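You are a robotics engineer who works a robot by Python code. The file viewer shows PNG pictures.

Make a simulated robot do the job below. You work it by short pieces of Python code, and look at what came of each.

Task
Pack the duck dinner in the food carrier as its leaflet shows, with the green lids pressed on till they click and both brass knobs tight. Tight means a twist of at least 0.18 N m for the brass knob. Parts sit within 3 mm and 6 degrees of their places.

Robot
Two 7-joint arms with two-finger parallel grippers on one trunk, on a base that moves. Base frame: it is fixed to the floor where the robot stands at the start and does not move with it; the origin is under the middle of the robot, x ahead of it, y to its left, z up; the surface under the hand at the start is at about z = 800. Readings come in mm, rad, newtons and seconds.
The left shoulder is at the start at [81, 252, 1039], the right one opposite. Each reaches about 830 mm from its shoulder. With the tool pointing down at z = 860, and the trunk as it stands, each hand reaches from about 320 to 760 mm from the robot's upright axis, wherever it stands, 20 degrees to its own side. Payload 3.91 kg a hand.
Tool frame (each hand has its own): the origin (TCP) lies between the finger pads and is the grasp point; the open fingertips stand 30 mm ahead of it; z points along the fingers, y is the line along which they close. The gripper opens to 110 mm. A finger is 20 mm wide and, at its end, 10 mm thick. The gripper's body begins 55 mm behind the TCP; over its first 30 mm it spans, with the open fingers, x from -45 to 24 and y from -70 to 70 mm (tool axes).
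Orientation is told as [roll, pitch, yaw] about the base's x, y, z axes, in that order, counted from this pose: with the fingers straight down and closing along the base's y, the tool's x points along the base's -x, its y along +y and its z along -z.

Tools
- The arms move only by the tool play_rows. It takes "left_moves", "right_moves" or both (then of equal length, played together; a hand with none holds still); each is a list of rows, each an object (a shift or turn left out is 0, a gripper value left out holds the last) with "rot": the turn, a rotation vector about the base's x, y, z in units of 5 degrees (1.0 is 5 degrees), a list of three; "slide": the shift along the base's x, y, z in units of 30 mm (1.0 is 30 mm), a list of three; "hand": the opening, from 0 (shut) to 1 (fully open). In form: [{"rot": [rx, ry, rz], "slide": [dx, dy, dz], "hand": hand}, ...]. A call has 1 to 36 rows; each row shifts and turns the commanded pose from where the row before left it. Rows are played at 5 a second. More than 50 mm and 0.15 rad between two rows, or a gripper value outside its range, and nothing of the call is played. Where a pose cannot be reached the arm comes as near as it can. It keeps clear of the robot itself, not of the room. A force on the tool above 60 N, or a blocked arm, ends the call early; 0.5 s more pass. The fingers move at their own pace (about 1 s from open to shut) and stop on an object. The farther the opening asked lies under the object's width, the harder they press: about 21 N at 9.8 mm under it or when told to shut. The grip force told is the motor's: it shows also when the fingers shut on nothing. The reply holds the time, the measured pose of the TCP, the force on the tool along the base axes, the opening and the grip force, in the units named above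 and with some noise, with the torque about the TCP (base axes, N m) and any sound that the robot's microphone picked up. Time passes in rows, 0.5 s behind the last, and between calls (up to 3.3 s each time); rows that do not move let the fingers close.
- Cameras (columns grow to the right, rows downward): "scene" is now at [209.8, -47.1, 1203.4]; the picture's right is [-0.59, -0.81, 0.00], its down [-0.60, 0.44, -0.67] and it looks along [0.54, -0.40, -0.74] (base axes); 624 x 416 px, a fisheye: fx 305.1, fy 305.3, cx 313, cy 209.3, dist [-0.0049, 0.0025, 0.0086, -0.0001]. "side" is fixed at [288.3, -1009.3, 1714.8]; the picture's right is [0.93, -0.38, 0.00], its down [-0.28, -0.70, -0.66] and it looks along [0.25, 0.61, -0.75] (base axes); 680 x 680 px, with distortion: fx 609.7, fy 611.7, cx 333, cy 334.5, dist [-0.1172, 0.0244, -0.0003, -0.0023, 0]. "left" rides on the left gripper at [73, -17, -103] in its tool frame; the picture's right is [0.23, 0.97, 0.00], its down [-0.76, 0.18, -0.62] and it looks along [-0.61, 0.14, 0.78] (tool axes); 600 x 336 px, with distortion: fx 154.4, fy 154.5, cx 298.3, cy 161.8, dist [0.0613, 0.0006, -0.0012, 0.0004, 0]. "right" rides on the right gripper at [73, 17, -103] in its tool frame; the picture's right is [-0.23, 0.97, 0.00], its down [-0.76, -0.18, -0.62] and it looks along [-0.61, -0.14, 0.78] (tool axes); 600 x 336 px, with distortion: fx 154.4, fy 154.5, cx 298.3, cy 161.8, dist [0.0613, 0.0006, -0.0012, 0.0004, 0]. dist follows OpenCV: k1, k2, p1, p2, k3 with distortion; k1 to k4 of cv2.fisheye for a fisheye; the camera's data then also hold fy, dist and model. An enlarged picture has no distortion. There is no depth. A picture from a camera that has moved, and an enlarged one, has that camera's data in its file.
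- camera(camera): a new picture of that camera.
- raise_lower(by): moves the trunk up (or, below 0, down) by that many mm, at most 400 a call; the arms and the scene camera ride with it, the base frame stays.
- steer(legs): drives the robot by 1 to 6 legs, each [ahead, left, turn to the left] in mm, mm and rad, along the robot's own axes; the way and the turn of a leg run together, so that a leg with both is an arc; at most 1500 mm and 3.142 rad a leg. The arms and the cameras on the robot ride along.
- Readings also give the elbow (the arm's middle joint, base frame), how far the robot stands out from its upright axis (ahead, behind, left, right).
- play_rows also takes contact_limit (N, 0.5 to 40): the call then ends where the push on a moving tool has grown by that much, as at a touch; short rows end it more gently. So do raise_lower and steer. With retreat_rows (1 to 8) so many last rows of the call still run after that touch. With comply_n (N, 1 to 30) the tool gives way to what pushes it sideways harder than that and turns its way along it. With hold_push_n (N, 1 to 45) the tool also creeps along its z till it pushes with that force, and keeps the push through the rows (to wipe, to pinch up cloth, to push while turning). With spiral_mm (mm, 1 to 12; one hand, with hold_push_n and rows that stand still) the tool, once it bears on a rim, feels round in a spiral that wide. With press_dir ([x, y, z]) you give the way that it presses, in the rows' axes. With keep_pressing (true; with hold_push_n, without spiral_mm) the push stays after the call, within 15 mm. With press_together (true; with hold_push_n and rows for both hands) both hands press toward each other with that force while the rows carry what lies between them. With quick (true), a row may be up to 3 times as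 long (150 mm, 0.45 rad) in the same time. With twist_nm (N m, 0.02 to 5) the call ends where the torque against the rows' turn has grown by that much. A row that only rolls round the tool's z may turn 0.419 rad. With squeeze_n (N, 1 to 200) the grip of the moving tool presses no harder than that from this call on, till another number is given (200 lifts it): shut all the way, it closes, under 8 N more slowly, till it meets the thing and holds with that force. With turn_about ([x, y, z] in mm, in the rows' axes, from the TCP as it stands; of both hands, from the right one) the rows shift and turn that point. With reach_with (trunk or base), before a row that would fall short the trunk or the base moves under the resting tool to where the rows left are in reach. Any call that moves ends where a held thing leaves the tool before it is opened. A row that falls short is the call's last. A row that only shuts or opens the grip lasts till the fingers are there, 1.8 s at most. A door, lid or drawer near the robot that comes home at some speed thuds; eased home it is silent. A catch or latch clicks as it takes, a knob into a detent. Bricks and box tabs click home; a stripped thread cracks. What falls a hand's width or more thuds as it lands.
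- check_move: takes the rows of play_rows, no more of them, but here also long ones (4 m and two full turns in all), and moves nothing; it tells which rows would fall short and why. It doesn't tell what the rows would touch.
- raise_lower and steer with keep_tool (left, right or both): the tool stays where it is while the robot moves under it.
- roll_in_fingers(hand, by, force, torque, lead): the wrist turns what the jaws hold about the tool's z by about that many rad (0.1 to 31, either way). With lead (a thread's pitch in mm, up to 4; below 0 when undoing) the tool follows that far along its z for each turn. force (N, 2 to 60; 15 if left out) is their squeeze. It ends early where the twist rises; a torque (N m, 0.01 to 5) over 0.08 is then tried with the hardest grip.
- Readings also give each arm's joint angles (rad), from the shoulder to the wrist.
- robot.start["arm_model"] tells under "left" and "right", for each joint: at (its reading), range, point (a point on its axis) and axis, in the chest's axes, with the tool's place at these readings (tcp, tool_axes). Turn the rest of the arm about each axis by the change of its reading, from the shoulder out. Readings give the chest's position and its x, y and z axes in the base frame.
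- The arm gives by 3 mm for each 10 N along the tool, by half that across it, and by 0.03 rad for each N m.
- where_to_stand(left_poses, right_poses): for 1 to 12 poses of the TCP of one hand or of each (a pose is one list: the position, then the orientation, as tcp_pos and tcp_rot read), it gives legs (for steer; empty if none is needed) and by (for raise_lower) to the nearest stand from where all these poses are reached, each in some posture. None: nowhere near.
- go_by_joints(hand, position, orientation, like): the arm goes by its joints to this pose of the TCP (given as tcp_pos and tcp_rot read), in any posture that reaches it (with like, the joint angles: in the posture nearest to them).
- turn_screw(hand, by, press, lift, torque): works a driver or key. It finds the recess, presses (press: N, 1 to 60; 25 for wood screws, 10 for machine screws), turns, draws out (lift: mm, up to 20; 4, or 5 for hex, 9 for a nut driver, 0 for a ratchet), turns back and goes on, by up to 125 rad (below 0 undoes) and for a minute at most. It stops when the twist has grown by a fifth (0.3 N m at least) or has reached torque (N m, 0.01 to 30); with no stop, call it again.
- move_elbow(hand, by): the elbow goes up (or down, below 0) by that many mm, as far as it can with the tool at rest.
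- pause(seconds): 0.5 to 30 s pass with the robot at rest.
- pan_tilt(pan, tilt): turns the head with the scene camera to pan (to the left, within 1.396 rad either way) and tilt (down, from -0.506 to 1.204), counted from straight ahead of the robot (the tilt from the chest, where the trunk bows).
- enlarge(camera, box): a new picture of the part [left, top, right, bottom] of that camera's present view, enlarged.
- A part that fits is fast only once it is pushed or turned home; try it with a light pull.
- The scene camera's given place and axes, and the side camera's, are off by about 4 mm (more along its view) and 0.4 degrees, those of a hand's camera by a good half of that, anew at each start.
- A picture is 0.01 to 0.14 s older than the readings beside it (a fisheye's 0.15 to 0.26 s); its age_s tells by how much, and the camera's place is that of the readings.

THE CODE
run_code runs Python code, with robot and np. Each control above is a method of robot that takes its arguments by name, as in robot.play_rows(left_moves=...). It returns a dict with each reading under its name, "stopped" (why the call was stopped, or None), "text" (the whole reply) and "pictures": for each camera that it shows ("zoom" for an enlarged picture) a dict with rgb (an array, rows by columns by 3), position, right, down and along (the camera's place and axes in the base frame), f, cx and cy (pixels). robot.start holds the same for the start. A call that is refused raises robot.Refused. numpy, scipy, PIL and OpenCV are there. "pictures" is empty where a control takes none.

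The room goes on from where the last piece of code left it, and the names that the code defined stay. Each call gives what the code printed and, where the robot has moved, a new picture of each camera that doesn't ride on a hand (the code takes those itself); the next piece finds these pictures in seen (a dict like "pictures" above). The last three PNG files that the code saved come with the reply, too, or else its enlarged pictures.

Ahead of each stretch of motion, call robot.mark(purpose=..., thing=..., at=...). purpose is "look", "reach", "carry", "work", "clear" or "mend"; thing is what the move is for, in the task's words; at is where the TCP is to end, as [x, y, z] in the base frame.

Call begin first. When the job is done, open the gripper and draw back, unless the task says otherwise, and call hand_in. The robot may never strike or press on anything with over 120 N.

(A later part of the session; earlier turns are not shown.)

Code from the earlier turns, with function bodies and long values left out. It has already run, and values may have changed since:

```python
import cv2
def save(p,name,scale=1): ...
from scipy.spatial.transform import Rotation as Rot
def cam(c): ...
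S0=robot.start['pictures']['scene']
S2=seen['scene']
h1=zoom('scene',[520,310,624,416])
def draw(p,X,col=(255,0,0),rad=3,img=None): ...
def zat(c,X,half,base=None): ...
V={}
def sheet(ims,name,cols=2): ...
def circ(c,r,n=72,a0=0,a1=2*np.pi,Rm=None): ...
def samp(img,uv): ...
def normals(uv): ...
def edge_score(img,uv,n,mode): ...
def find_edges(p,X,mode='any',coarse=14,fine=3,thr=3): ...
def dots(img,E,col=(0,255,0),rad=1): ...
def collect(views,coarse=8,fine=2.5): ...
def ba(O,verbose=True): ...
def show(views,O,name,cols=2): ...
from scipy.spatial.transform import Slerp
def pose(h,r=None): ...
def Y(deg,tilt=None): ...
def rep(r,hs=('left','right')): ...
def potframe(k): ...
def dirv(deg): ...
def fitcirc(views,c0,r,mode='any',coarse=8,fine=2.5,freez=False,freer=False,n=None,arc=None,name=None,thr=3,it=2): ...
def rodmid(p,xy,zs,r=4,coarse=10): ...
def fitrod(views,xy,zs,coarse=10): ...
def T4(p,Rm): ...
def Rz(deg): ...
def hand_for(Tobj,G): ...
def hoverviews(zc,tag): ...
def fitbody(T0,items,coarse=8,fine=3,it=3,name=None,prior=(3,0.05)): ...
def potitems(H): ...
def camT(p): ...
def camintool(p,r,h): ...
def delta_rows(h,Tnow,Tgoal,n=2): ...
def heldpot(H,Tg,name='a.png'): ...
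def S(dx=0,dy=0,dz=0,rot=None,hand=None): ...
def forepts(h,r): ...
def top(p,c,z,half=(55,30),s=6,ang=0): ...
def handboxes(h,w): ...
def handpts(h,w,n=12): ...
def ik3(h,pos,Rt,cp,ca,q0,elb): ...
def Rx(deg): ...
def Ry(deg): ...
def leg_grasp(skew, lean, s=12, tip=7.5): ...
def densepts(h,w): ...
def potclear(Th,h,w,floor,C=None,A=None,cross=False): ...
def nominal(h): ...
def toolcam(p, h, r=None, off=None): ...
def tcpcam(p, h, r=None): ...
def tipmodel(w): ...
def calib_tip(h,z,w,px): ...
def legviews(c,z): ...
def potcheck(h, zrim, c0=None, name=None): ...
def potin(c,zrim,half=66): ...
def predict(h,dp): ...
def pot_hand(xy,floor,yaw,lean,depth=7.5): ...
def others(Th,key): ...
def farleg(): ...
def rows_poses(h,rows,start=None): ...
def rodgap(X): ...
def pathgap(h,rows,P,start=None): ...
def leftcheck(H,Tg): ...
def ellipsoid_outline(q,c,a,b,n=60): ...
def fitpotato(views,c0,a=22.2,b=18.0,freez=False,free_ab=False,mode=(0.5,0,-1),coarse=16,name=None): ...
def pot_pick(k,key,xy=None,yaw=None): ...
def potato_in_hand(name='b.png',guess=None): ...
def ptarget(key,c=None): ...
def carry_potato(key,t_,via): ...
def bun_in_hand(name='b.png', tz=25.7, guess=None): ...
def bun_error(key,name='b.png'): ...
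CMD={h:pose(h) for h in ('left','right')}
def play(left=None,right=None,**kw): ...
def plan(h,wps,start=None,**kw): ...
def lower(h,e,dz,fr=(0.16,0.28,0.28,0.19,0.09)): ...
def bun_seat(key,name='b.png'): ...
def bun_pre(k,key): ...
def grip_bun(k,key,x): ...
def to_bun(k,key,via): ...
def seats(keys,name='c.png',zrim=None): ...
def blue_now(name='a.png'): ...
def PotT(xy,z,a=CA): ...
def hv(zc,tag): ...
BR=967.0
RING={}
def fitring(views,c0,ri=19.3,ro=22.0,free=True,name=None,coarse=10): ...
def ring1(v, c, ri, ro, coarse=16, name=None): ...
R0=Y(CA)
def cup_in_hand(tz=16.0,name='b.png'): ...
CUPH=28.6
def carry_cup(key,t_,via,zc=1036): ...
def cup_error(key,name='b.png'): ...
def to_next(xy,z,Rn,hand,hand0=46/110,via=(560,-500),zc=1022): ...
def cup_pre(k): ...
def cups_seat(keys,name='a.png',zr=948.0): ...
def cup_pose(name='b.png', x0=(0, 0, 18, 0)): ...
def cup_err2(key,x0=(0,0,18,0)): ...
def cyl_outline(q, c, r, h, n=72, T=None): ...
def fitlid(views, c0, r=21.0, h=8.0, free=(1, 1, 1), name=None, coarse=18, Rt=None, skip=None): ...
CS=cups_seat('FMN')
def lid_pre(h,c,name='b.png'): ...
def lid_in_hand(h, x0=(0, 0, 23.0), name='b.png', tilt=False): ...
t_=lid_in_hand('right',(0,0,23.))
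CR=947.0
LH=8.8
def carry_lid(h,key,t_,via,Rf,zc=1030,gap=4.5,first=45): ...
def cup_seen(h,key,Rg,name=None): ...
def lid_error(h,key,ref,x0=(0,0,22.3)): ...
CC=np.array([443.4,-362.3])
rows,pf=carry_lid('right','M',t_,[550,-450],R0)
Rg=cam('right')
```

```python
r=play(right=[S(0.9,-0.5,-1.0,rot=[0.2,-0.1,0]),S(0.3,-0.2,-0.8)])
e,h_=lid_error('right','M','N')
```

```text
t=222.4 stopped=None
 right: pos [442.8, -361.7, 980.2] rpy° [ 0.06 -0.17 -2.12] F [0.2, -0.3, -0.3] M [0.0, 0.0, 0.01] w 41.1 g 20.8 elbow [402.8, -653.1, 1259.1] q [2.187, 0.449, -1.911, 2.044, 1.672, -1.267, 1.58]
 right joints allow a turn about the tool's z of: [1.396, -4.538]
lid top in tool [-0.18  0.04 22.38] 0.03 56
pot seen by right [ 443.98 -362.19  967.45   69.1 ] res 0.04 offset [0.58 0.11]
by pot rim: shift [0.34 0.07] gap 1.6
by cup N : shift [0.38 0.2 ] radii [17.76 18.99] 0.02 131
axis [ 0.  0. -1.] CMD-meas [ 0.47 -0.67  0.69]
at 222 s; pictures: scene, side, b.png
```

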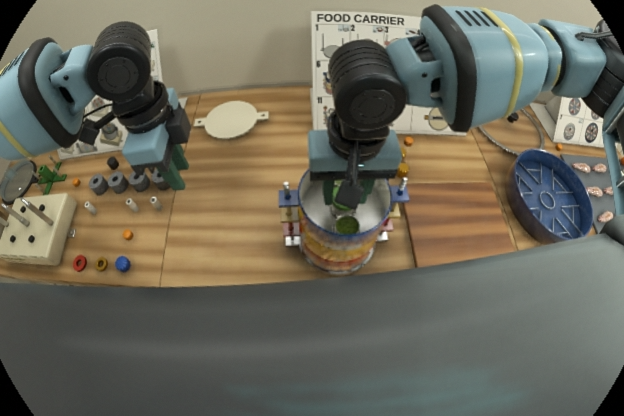

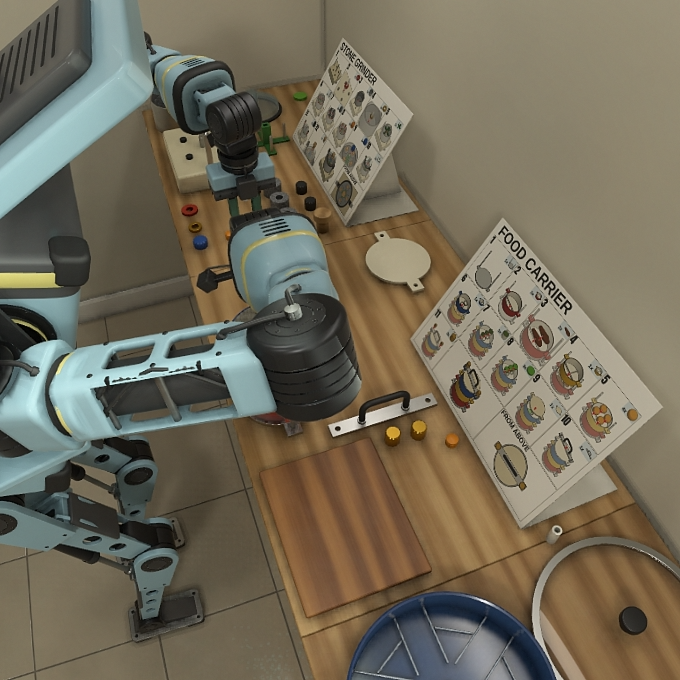

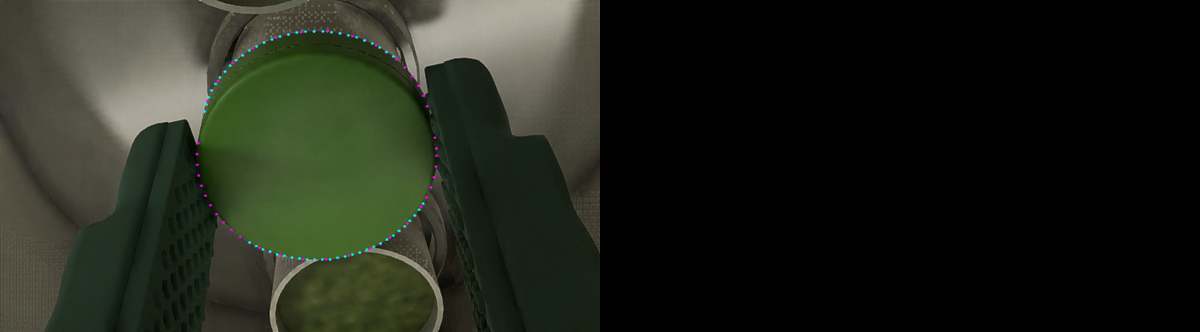

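```python
robot.mark(purpose='work',thing='green lid',at=[443,-361.7,972])
r=play(right=[S(dz=-1.5)]*7,contact_limit=6); print(r['text'])
e,h_=lid_error('right','M','N')
```

```text
t=224.5 stopped=stopped in row 7 (right hand): the force on the tool changed by as much as was asked; the commanded pose now lies on the row's line, as far along as the tool got
 right: pos [442.7, -361.0, 973.7] rpy° [ 0.06 -0.06 -2.12] F [0.2, 0.5, 1.1] M [-0.05, 0.0, -0.03] w 41.1 g 20.6 elbow [403.3, -653.5, 1254.8] q [2.171, 0.447, -1.918, 2.04, 1.655, -1.26, 1.583]
 right joints allow a turn about the tool's z of: [1.396, -4.538]
 heard: snap
 stopped in row 7 (right hand): the force on the tool changed by as much as was asked; the commanded pose now lies on the row's line, as far along as the tool got
time_s: 224.5
left_tcp_pos: [481.9, -109.4, 1020.2]
left_tcp_rot: [0.0, -0.007, -1.569]
left_contact_force: [0.6, -0.1, 0.0]
left_moment: [0.02, -0.02, 0.02]
left_width: 27.2
left_grip_force: 0.1
left_joint angles: [2.016, 0.756, -1.609, 2.018, 1.635, -1.555, -0.311]
left_elbow: [359.1, 175.6, 1211.3]
right_tcp_pos: [442.7, -361.0, 973.7]
right_tcp_rot: [0.001, -0.001, -0.037]
right_contact_force: [0.2, 0.5, 1.1]
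right_moment: [-0.05, 0.0, -0.03]
right_width: 41.1
right_grip_force: 20.6
right_joint angles: [2.171, 0.447, -1.918, 2.04, 1.655, -1.26, 1.583]
right_elbow: [403.3, -653.5, 1254.8]
right joints allow a turn about the tool's z of: [1.396, -4.538]
trunk travel left (down, up): [-449.0, 66.0]
robot x, y, heading: [45.3, -283.0, 0.002]
stands out: [488.0, 280.0, 522.0, 439.0]
chest position: [80.0, -285.0, 1197.9]
chest axes: [[0.9347, 0.0014, -0.3556], [-0.0015, 1.0, 0.0], [0.3556, 0.0005, 0.9347]]
head pan, tilt: [-0.101, 1.051]
heard: snap
stopped in row 7 (right hand): the force on the tool changed by as much as was asked; the commanded pose now lies on the row's line, as far along as the tool got
lid top in tool [-0.14  0.03 22.3 ] 0.03 55
pot seen by right [ 443.75 -361.66  967.96   69.1 ] res 0.03 offset [0.35 0.64]
by pot rim: shift [ 0.33 -0.09] gap -5.4
by cup N : shift [0.38 0.  ] radii [17.78 19.02] 0.02 127
axis [ 0.  0. -1.] CMD-meas [0. 0. 0.]
at 224 s; pictures: scene, side, b.png
```

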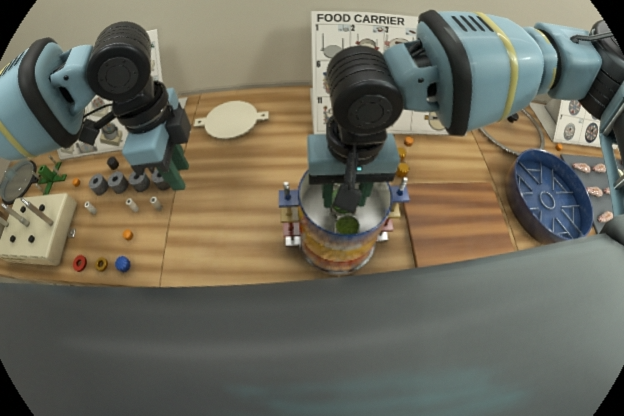

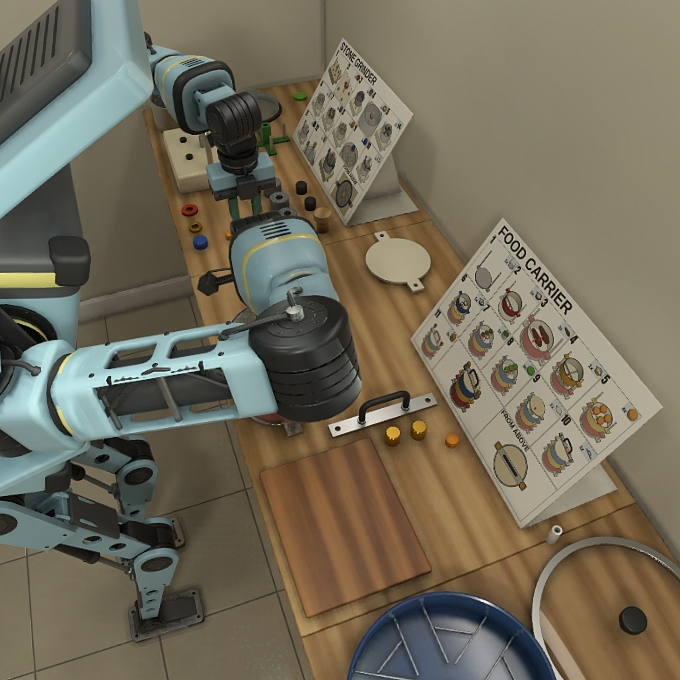

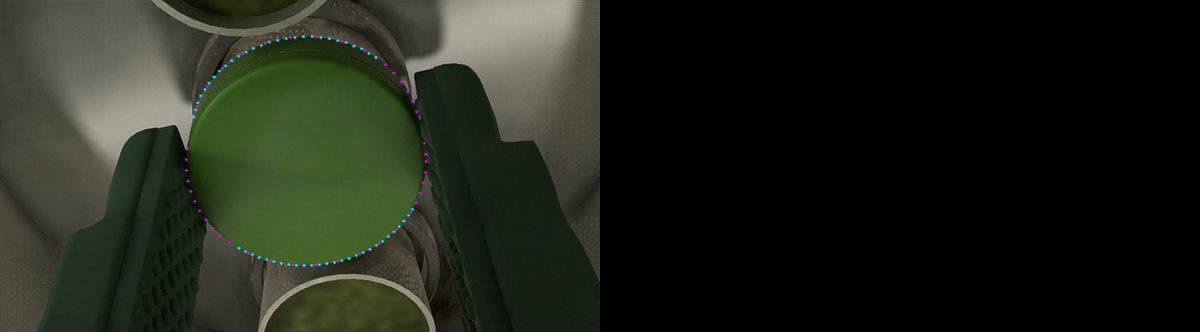

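```python
r=play(right=[S(dz=-1.5)]*4,contact_limit=14)
e,h_=lid_error('right','M','N')
```

```text
t=225.4 stopped=None
 right: pos [443.2, -361.0, 973.3] rpy° [ 0.17 -0.17 -2.12] F [-2.5, 0.6, 12.1] M [-0.06, 0.04, -0.01] w 41.5 g 21.2 elbow [404.7, -654.2, 1252.2] q [2.168, 0.449, -1.916, 2.039, 1.653, -1.258, 1.58]
 right joints allow a turn about the tool's z of: [1.396, -4.538]
lid top in tool [-0.17  0.03 22.34] 0.04 54
pot seen by right [ 443.87 -361.69  967.9    69.1 ] res 0.03 offset [0.47 0.61]
by pot rim: shift [-0.15 -0.17] gap -5.7
by cup N : shift [-0.14 -0.06] radii [17.76 18.98] 0.02 122
axis [ 0.  0. -1.] CMD-meas [0. 0. 0.]
at 225 s; pictures: scene, side, b.png
```

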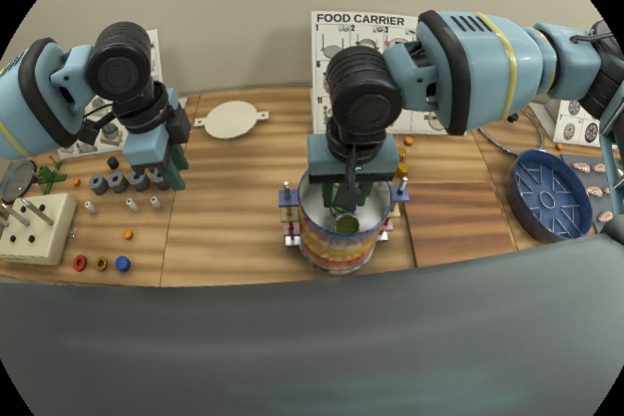

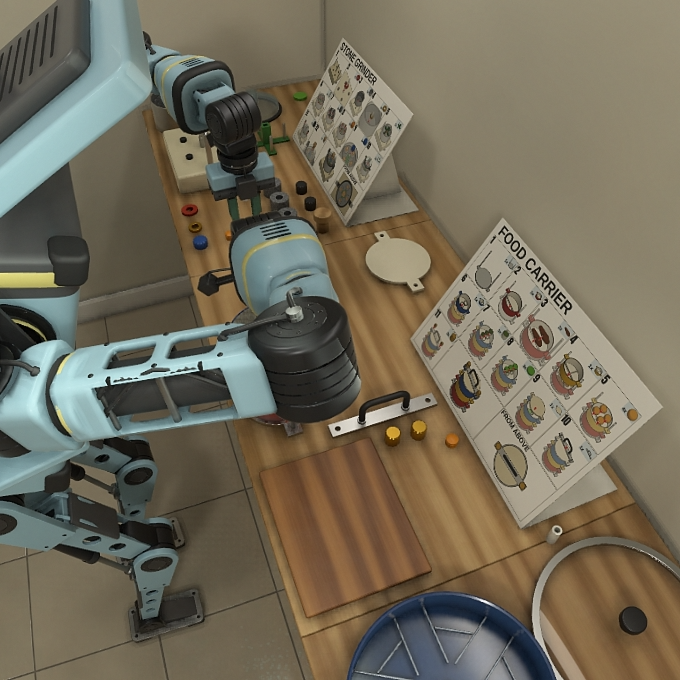

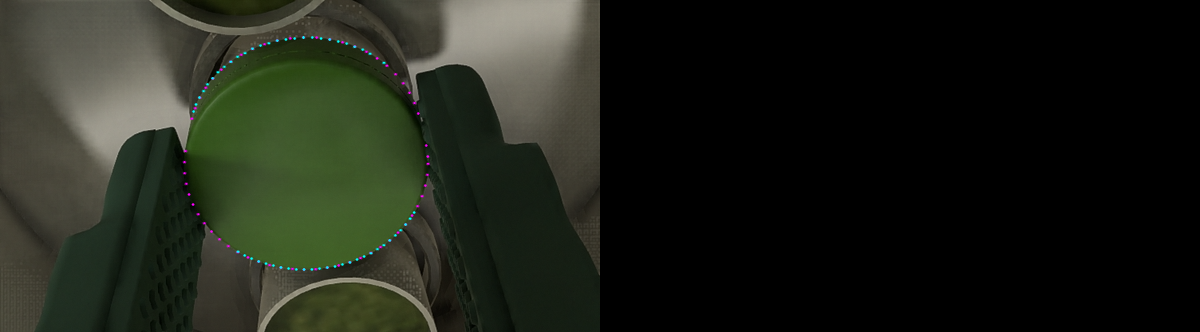

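```python
p,Rm=pose('right'); Rg=cam('right'); va=zat('right',p+Rm[:,2]*45,36,Rg); sa=zat('scene',[*CS['M'][:2],935],28,cam('scene'))
r=play(right=[S(dz=3),S(dz=3.2),S(dz=2.2)])
p,Rm=pose('right'); Rg=cam('right'); vb=zat('right',p+Rm[:,2]*45,36,Rg); sb=zat('scene',[*CS['M'][:2],935],28,cam('scene'))
sheet([va['rgb'],vb['rgb'],sa['rgb'],sb['rgb']],'a.png')
```

```text
t=226.3 stopped=None
 right: pos [444.1, -361.1, 974.3] rpy° [ 0.06 -0.17 -2.12] F [0.5, 0.2, -0.2] M [0.02, 0.03, 0.02] w 41.4 g 21.0 elbow [404.8, -652.5, 1254.5] q [2.173, 0.449, -1.913, 2.037, 1.658, -1.265, 1.578]
 right joints allow a turn about the tool's z of: [1.396, -4.538]
at 226 s; pictures: scene, side, a.png
```

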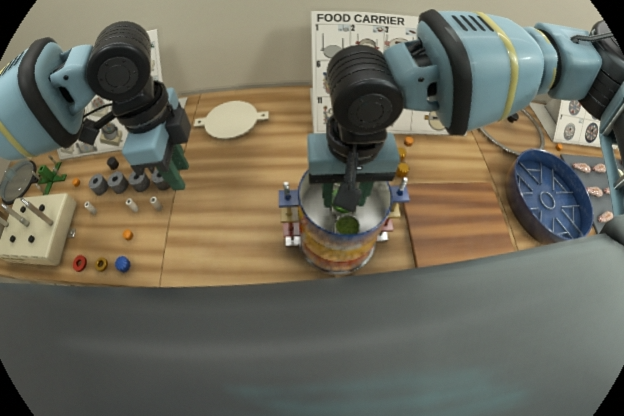

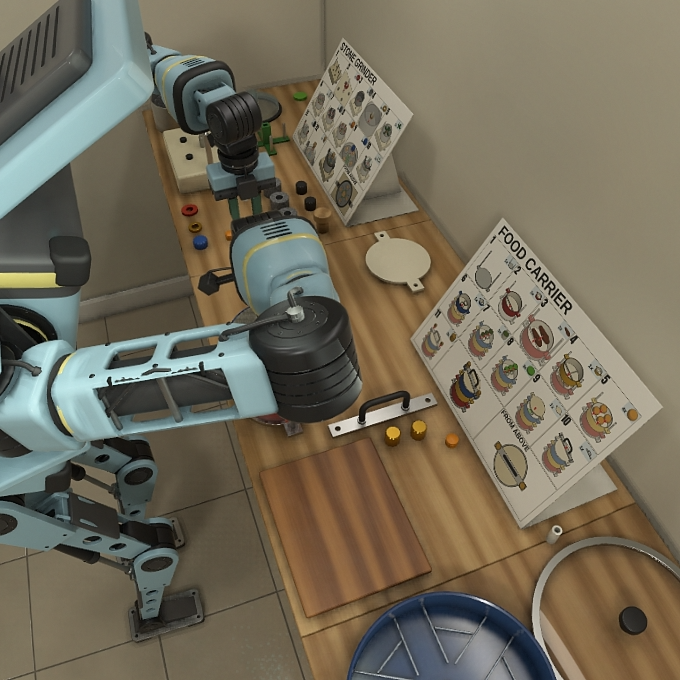

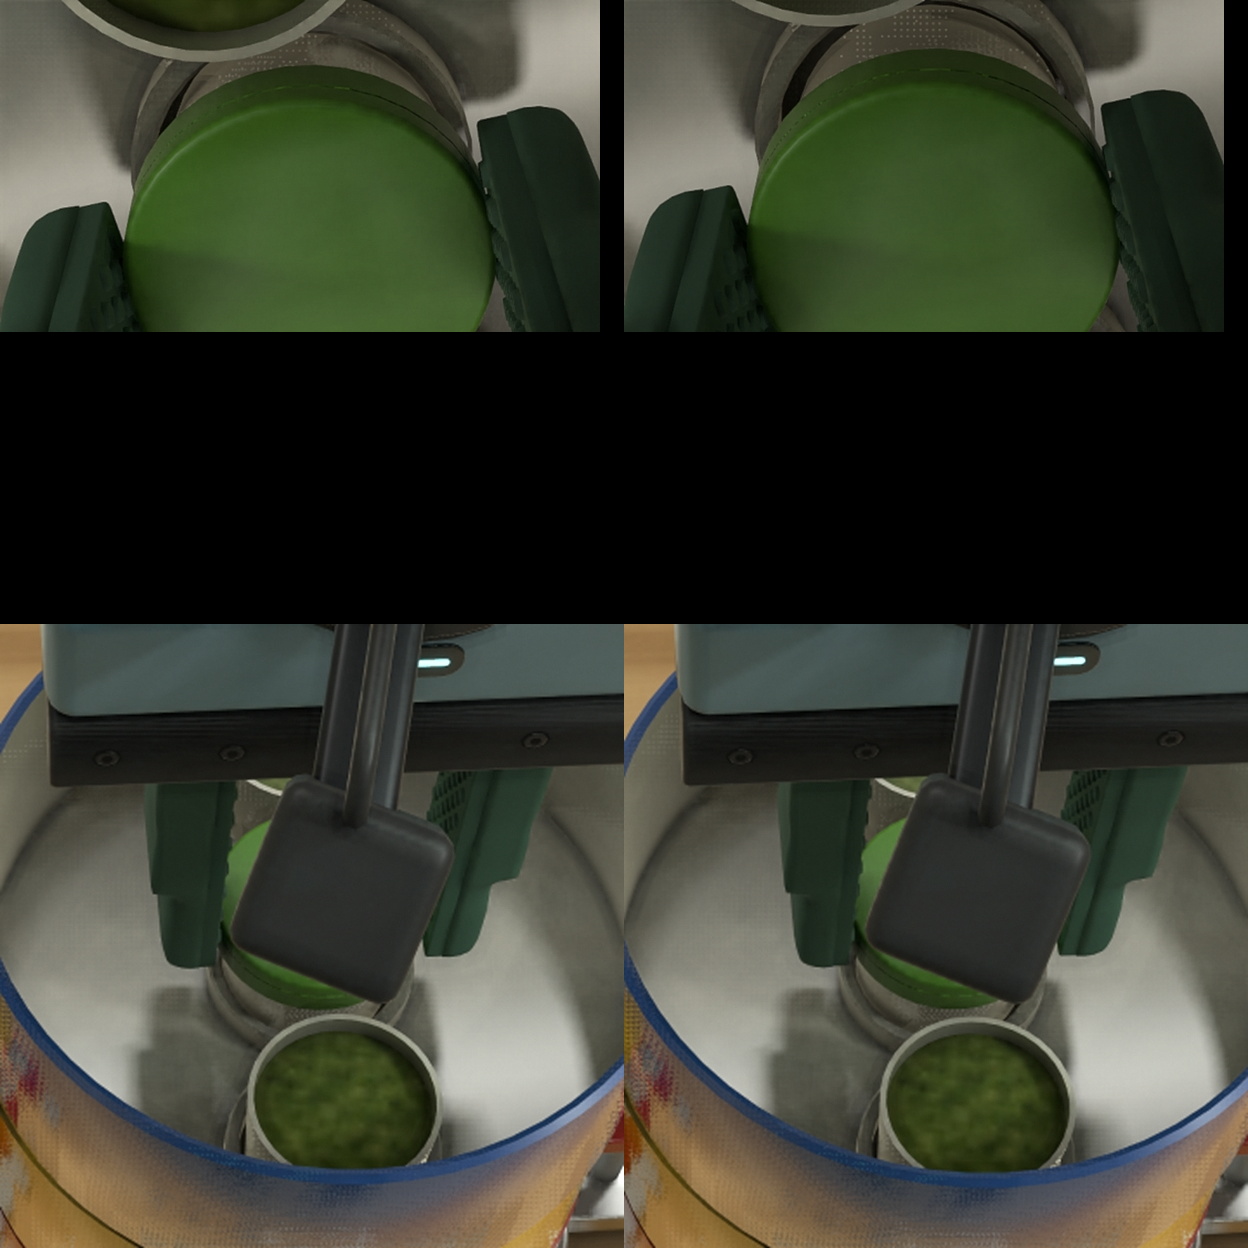

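```python
r=play(right=[S(dz=1.5),S(dz=1.3)])
p,Rm=pose('right'); Rg=cam('right'); vc=zat('right',p+Rm[:,2]*60,30,Rg); q=toolcam(vc,'right')
t_=lid_in_hand('right',(0,0,22.3)); im=vc['rgb'].copy()
draw(q,circ(t_+[0,0,LH-5.7+CUPH],16.8,72),(255,0,255),0.7,im)
pc=potcheck('right',BR); print('lid bottom vs cup rim at rest',(p+Rm@(t_+[0,0,LH]))[2]-(pc[2]-20))
zb=((np.r_[CS['M'][:2]-CC+pc[:2],pc[2]-20-CUPH])-p)@Rm; draw(q,circ(zb,16.8,72),(0,255,255),0.7,im)
save(im,'a.png',2.5)
```

```text
t=227.0 stopped=None
 right: pos [443.1, -362.3, 977.3] rpy° [ 0.06 -0.17 -2.12] F [0.3, 0.3, -0.2] M [-0.05, -0.03, 0.02] w 41.4 g 20.7 elbow [404.7, -657.1, 1255.1] q [2.176, 0.449, -1.908, 2.04, 1.665, -1.271, 1.58]
 right joints allow a turn about the tool's z of: [1.396, -4.538]
lid top in tool [-0.22  0.   22.43] 0.05 56
pot seen by right [ 443.51 -363.02  966.57   69.1 ] res 0.03 offset [ 0.11 -0.72]
lid bottom vs cup rim at rest -0.5014968948246405
at 227 s; pictures: scene, side, b.png, a.png
```

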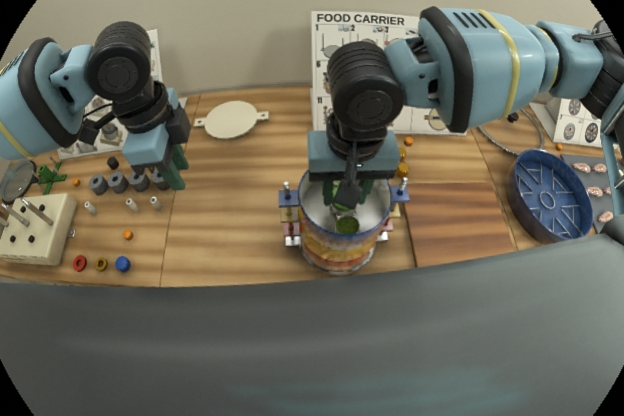

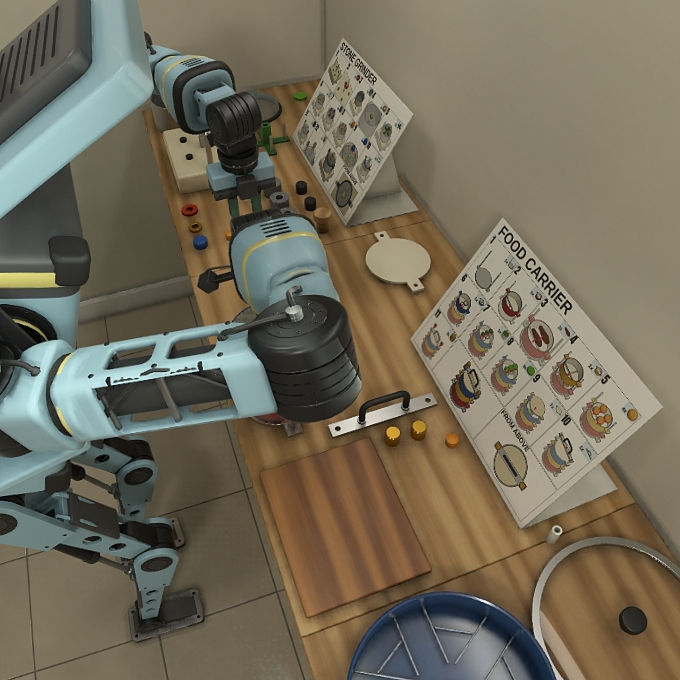

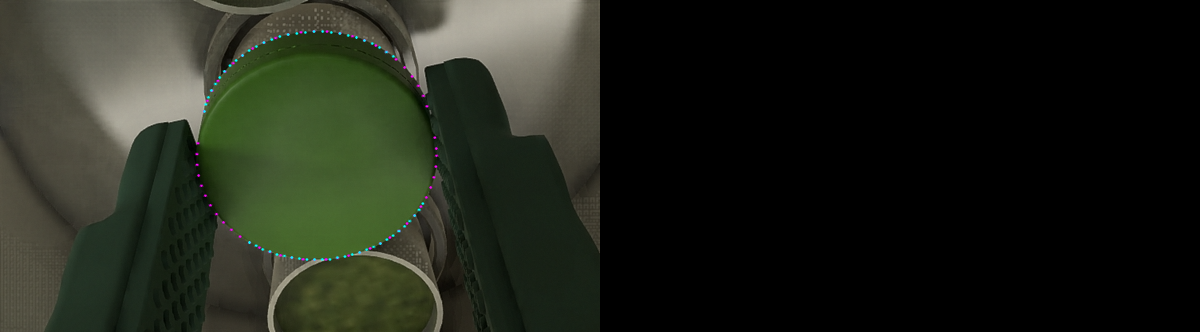

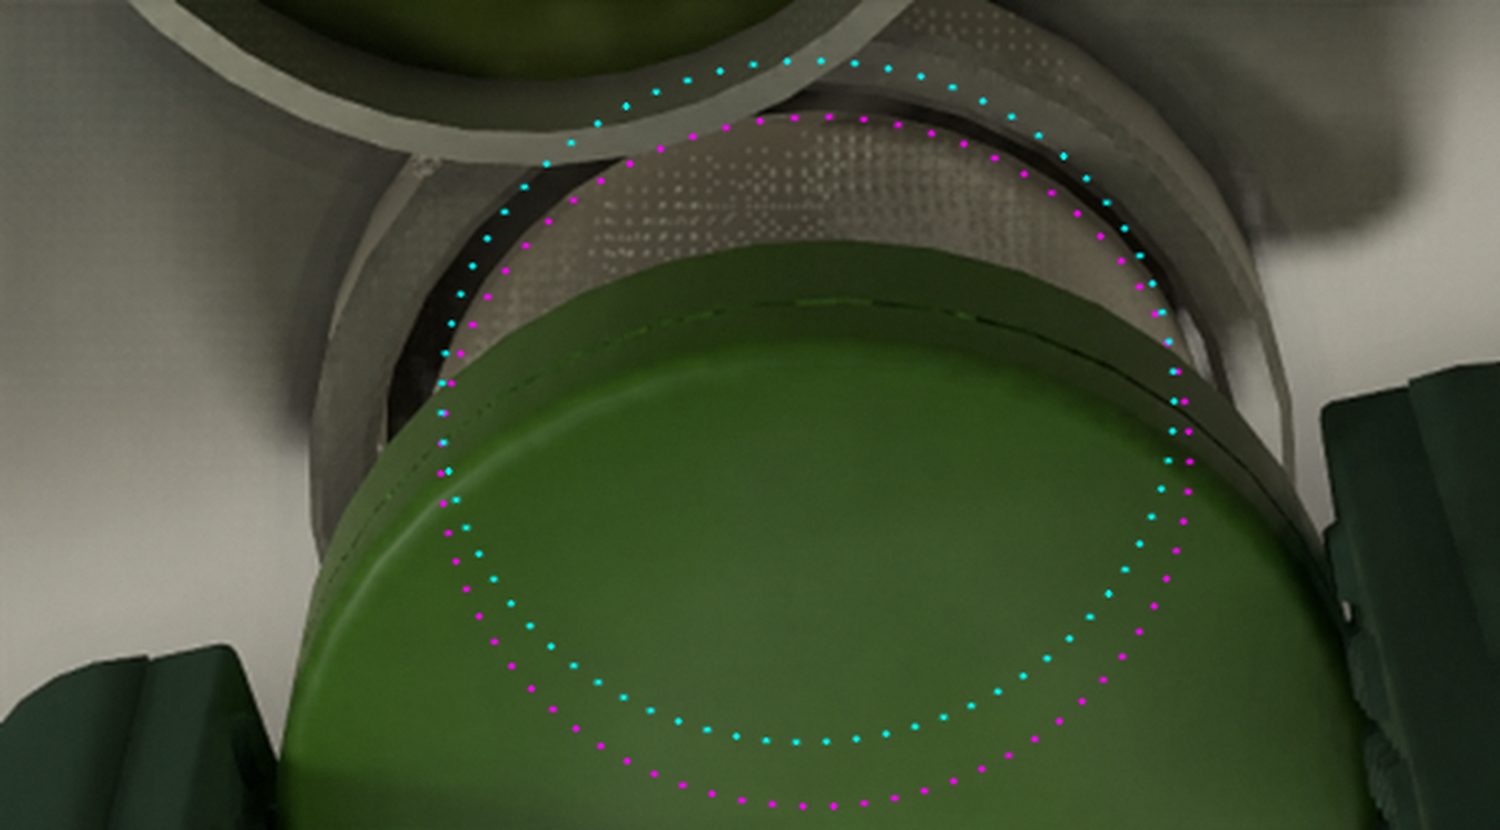

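```python
r=play(right=[S(dz=-1.8),S(dz=-1.8),S(dz=-1.2),S(dz=-0.7)],contact_limit=3.5)
e,h_=lid_error('right','M','N')
```

```text
t=228.2 stopped=None
 right: pos [442.9, -361.5, 973.7] rpy° [ 0.06 -0.17 -2.12] F [-0.1, -0.5, 1.2] M [-0.01, 0.03, -0.02] w 41.4 g 20.7 elbow [402.2, -655.4, 1253.6] q [2.168, 0.45, -1.915, 2.042, 1.651, -1.264, 1.581]
 right joints allow a turn about the tool's z of: [1.396, -4.538]
lid top in tool [-0.17  0.03 22.33] 0.04 55
pot seen by right [ 443.53 -361.18  968.14   69.1 ] res 0.03 offset [0.13 1.12]
by pot rim: shift [-0.19  0.89] gap -5.6
by cup N : shift [-0.15  0.98] radii [17.77 18.99] 0.02 122
axis [ 0.  0. -1.] CMD-meas [ 1.2  0.4 -2.1]
at 228 s; pictures: scene, side, b.png
```

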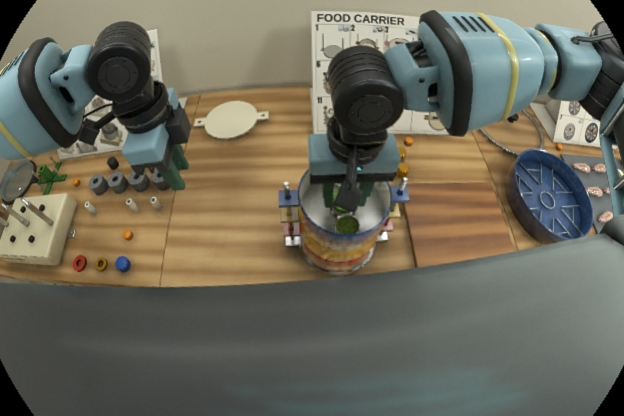

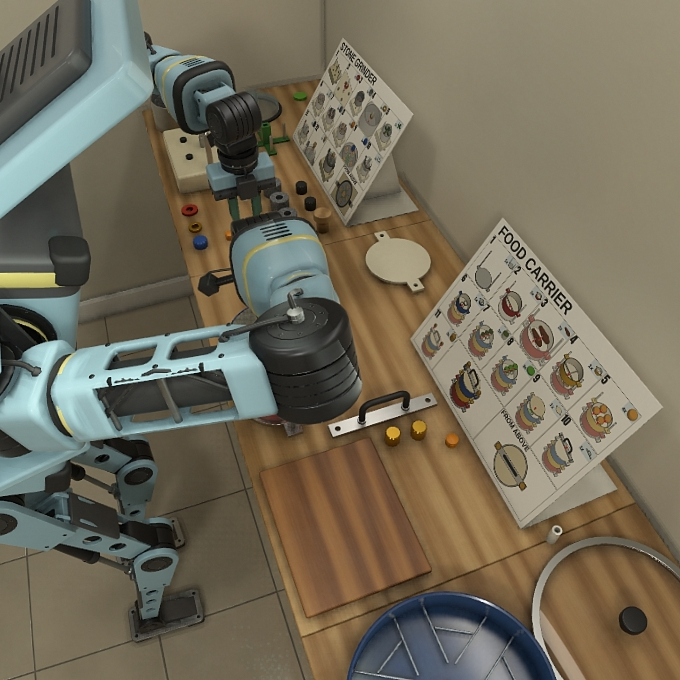

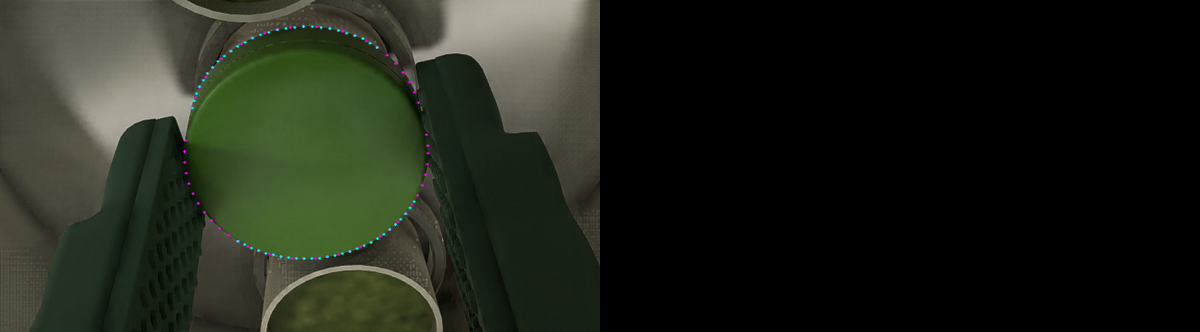

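```python
robot.mark(purpose='clear',thing='green lid',at=[470,-500,1075])
r=play(right=[S(hand=52/110),S()])
p,Rm=CMD['right']
rows=plan('right',[([p[0],p[1],1062],R0),([470,-520,1075],R0)],v=38,blend=22)
print(robot.check_move(right_moves=rows)['text'],pathgap('right',rows,np.vstack(list(densepts('right',52).values())),CMD['right']))
r=play(right=rows)
Sx=cam('scene'); Dx=cam('side'); c=np.r_[CS['M'][:2],950.5]
x=fitlid([zat('scene',c,35,Sx)],c,21.05,8.8,free=(0,0,0),name='a.png'); print(x,fitlid.med,x[:2]-RING['M'][:2])
print([k for k in V.keys()])
```

```text
t=229.0 stopped=None
 right: pos [442.0, -362.6, 970.9] rpy° [ 0.06 -0.17 -2.12] F [0.4, 1.0, 0.3] M [0.01, -0.05, 0.0] w 52.6 g 0.2 elbow [404.7, -655.5, 1250.4] q [2.166, 0.45, -1.915, 2.042, 1.649, -1.264, 1.583]
 left_mean force: [-0.16, 0.05, -0.04]
 right_mean force: [-0.06, 0.04, 0.39]
 right joints allow a turn about the tool's z of: [1.396, -4.538]
every row is in reach [41. 41. 47. 46. 36. 37. 43. 44. 54.]
t=231.2 stopped=None
 right: pos [466.9, -522.1, 1074.0] rpy° [ 0.17 -0.06 -2.12] F [-0.1, 0.1, -0.1] M [0.03, 0.02, 0.0] w 52.6 g 0.0 elbow [308.1, -783.9, 1273.5] q [2.335, 0.925, -1.833, 2.079, 1.812, -1.511, 1.152]
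 right joints allow a turn about the tool's z of: [1.92, -4.189]
[ 442.8  -362.28  950.5    21.05    8.8 ] 0.04 [-0.67 -0.02]
['s_red', 's_yel', 's_blu', 's_car', 's_cov', 's_bar', 's_food', 'd_red', 'd_yel', 'd_blu', 'd_cov', 'd_cup', 'l_red', 'l_yel', 'l_blu', 'l_cov', 'l_bar', 'l_car', 'r_bar', 'r_blu', 'r_food', 'r_car', 'r_cov', 'A', 'B', 'C', 'L0', 'R0', 'd_red2', 's_red2', 'l_red2', 'l_yel2', 'd_red3', 's_red3', 'l_red3', 'l_yel3', 'l5', 'd5', 'l6', 'd6', 'h1s', 'h1sL', 'h1sR', 'h1d', 'h1dL', 'h1dR', 'h1l', 'r7', 'h2s', 'h2sL', 'h2sR', 'h2d', 'h2dL', 'h2dR', 'h2l', 'h3s', 'h3sL', 'h3sR', 'h3d', 'h3dL', 'h3dR', 'h3l', 'h4s', 'h4sL', 'h4sR', 'h4d', 'h4dL', 'h4dR', 'h4l', 'r8_leg2', 'r8_leg1', 'r8_bar', 's8_leg2', 's8_leg1', 's9', 'd9', 'y1s', 'y1sL', 'y1sR', 'y1d', 'y1dL', 'y1dR', 'y1l', 'y2s', 'y2sL', 'y2sR', 'y2d', 'y2dL', 'y2dR', 'y2l', 'blus', 'blusL', 'blusR', 'blud', 'bludL', 'bludR', 'blul', 'blu2s', 'blu2sL', 'blu2sR', 'blu2d', 'blu2dL', 'blu2dR', 'blu2l', 'blu3s', 'blu3sL', 'blu3sR', 'blu3d', 'blu3dL', 'blu3dR', 'blu3l', 'ringF', 'ringM', 'ringN', 'cup1', 'cup2', 'cup3', 'knob1', 'knob2', 'lid1']
at 231 s; pictures: scene, side, a.png
```

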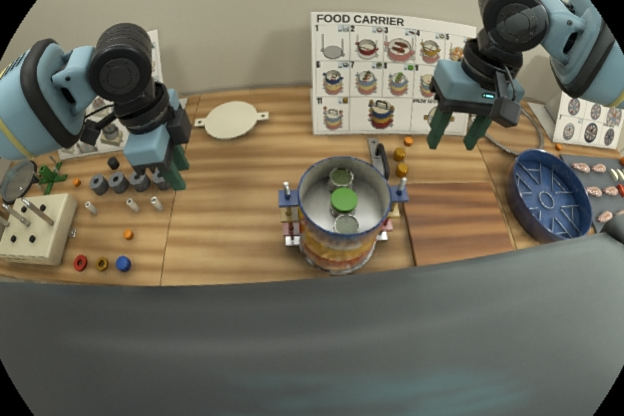

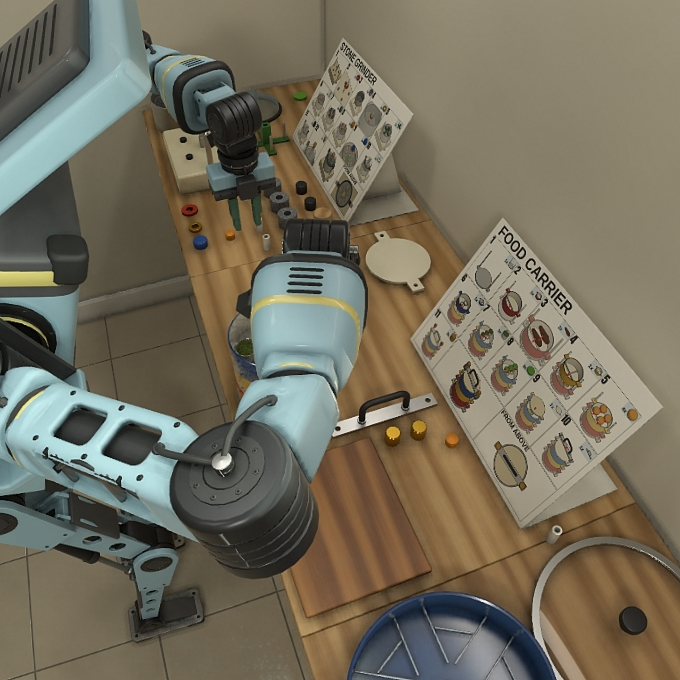

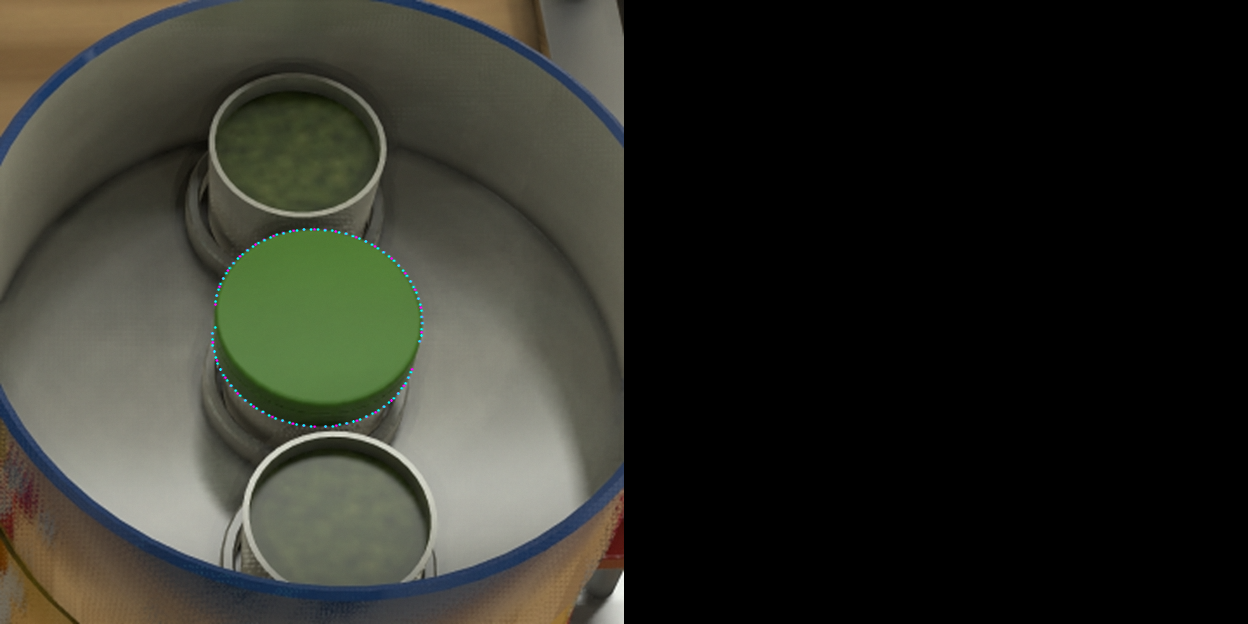

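```python
Rg=cam('right'); Lg=cam('left')
ims=[cv2.resize(V[k]['rgb'],(900,int(900*V[k]['rgb'].shape[0]/V[k]['rgb'].shape[1]))) for k in ('A','B','C','L0','R0')]
H_=max(i.shape[0] for i in ims); pad=lambda i:np.vstack([i,np.zeros((H_-i.shape[0],900,3),np.uint8)])
save(np.vstack([np.hstack([pad(ims[0]),pad(ims[1])]),np.hstack([pad(ims[2]),pad(ims[3])]),np.hstack([pad(ims[4]),pad(cv2.resize(Rg['rgb'],(900,504)))])]),'a.png')
for k in ('A','B','C','L0','R0'): print(k,V[k]['position'],V[k]['along'])
```

```text
A [ 209.8  -47.1 1203.4] [ 0.54 -0.4  -0.74]
B [  288.3 -1009.3  1714.8] [ 0.25  0.61 -0.75]
C [  288.3 -1009.3  1714.8] [ 0.25  0.61 -0.75]
L0 [ 416.8  -24.6 1179.4] [ 0.61  0.14 -0.78]
R0 [ 276.7 -452.4 1206.6] [ 0.61 -0.14 -0.78]
at 231 s; pictures: none, as the robot has not moved
```

```python
save(V['L0'],'a.png',2); save(V['R0'],'b.png',2); save(Rg,'c.png',2)
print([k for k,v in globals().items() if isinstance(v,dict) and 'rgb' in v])
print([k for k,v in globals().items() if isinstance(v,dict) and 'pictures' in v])
```

```text
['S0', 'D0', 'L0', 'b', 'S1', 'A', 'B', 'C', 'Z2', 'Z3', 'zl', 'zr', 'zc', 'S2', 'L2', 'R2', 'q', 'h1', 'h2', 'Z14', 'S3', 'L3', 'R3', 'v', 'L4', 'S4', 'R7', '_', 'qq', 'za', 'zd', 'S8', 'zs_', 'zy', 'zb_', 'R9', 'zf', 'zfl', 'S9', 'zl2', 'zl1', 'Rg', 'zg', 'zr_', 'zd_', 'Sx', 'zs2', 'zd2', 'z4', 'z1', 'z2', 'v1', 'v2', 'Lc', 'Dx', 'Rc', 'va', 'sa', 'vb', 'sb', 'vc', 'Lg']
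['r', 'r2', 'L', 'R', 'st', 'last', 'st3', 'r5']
at 231 s; pictures: a.png, b.png, c.png
```

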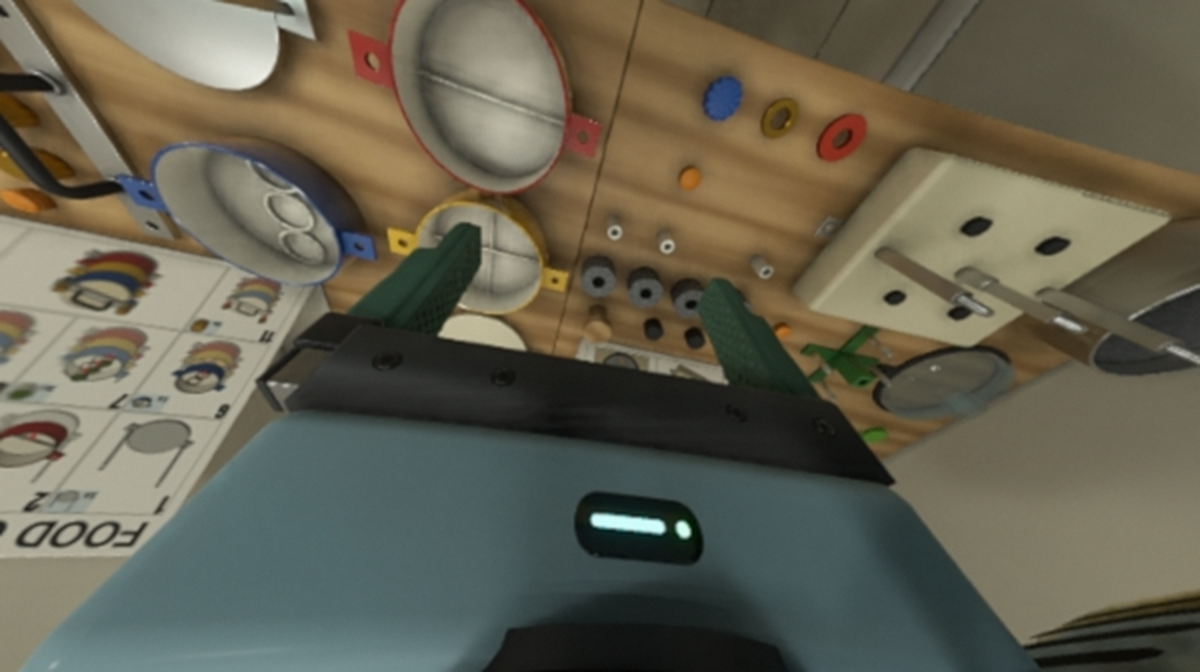

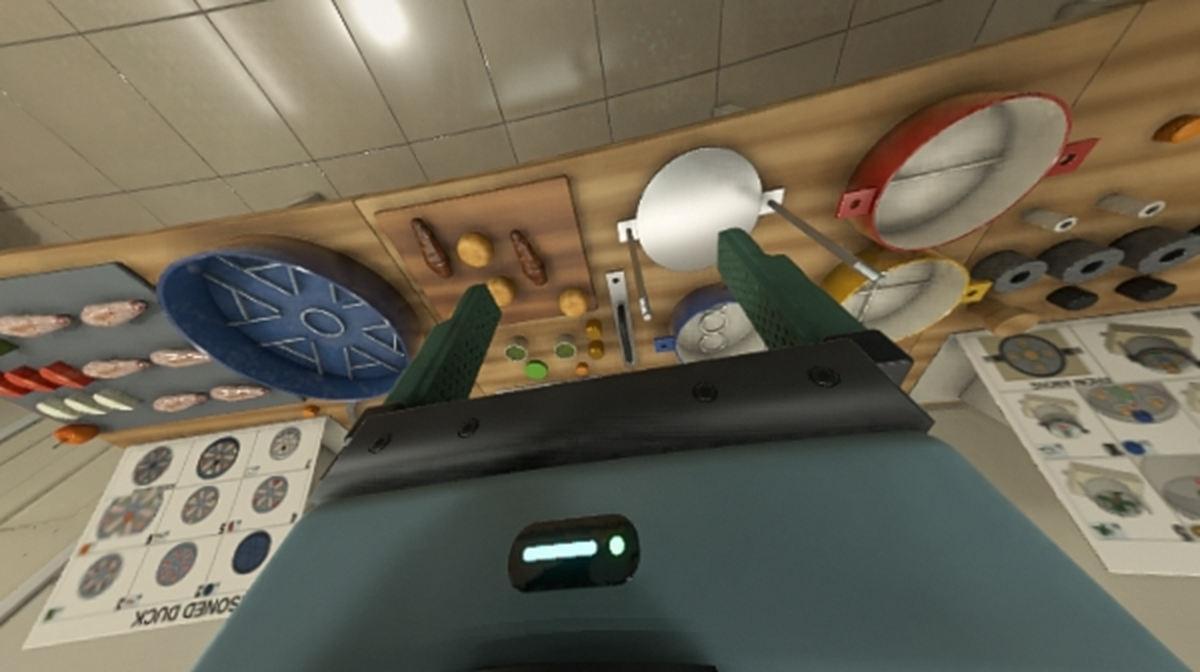

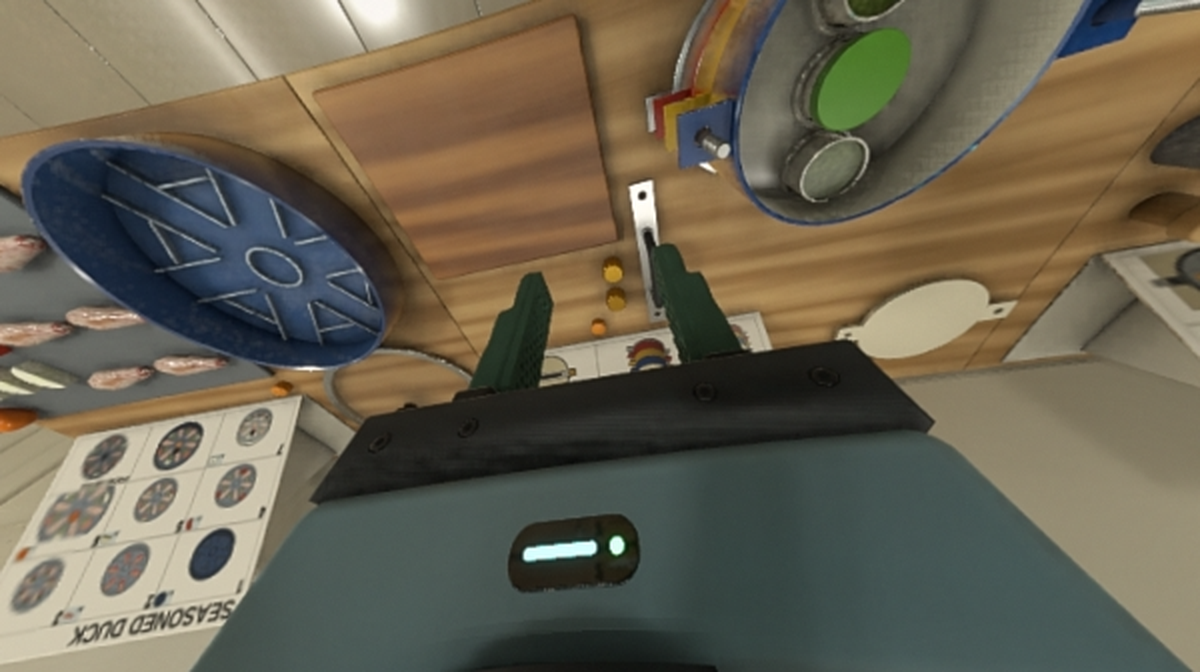

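```python
for k in ('S0','S1','S2','S3','S4','S8','S9','Z2','Z3','zl','zr','h1','h2','Z14','zf','zfl'):
    v=globals()[k]; print(k,v.get('cam'),v['position'],v['along'],round(v['f']))
```

```text
S0 None [ 209.8  -47.1 1203.4] [ 0.54 -0.4  -0.74] 305
S1 None [ 207.5   70.8 1246. ] [ 0.62  0.7  -0.34] 305
S2 None [ 146.6   70.7 1410.8] [ 0.62  0.7  -0.34] 305
S3 None [ 201.2 -290.6 1352. ] [ 0.49 -0.05 -0.87] 305
S4 None [ 201.8 -290.6 1351. ] [ 0.49 -0.05 -0.87] 305
S8 scene [ 201.3 -290.5 1351.8] [ 0.49 -0.05 -0.87] 305
S9 None [ 201.7 -290.6 1351.3] [ 0.49 -0.05 -0.87] 305
Z2 None [ 209.8  -47.1 1203.4] [ 0.54 -0.4  -0.74] 903
Z3 None [  288.3 -1009.3  1714.8] [ 0.25  0.61 -0.75] 1218
zl None [ 360.8 -284.8 1014.9] [ 0.12 -0.61 -0.78] 400
zr None [  288.3 -1009.3  1714.8] [ 0.25  0.61 -0.75] 1743
h1 None [ 146.6   70.7 1410.8] [ 0.62  0.7  -0.34] 360
h2 None [  288.3 -1009.3  1714.8] [ 0.25  0.61 -0.75] 3888
Z14 None [ 209.8  -47.1 1203.4] [ 0.54 -0.4  -0.74] 310
zf None [ 490.9 -699.2  949.1] [-0.62 -0.02 -0.78] 614
zfl None [ 535.9  -42.5 1003.4] [ 0.12 -0.61 -0.78] 835
at 231 s; pictures: none, as the robot has not moved
```

```python
save(S0,'a.png',2); save(S2,'b.png',2); save(h1,'c.png',2)
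```

```text
at 231 s; pictures: a.png, b.png, c.png
```

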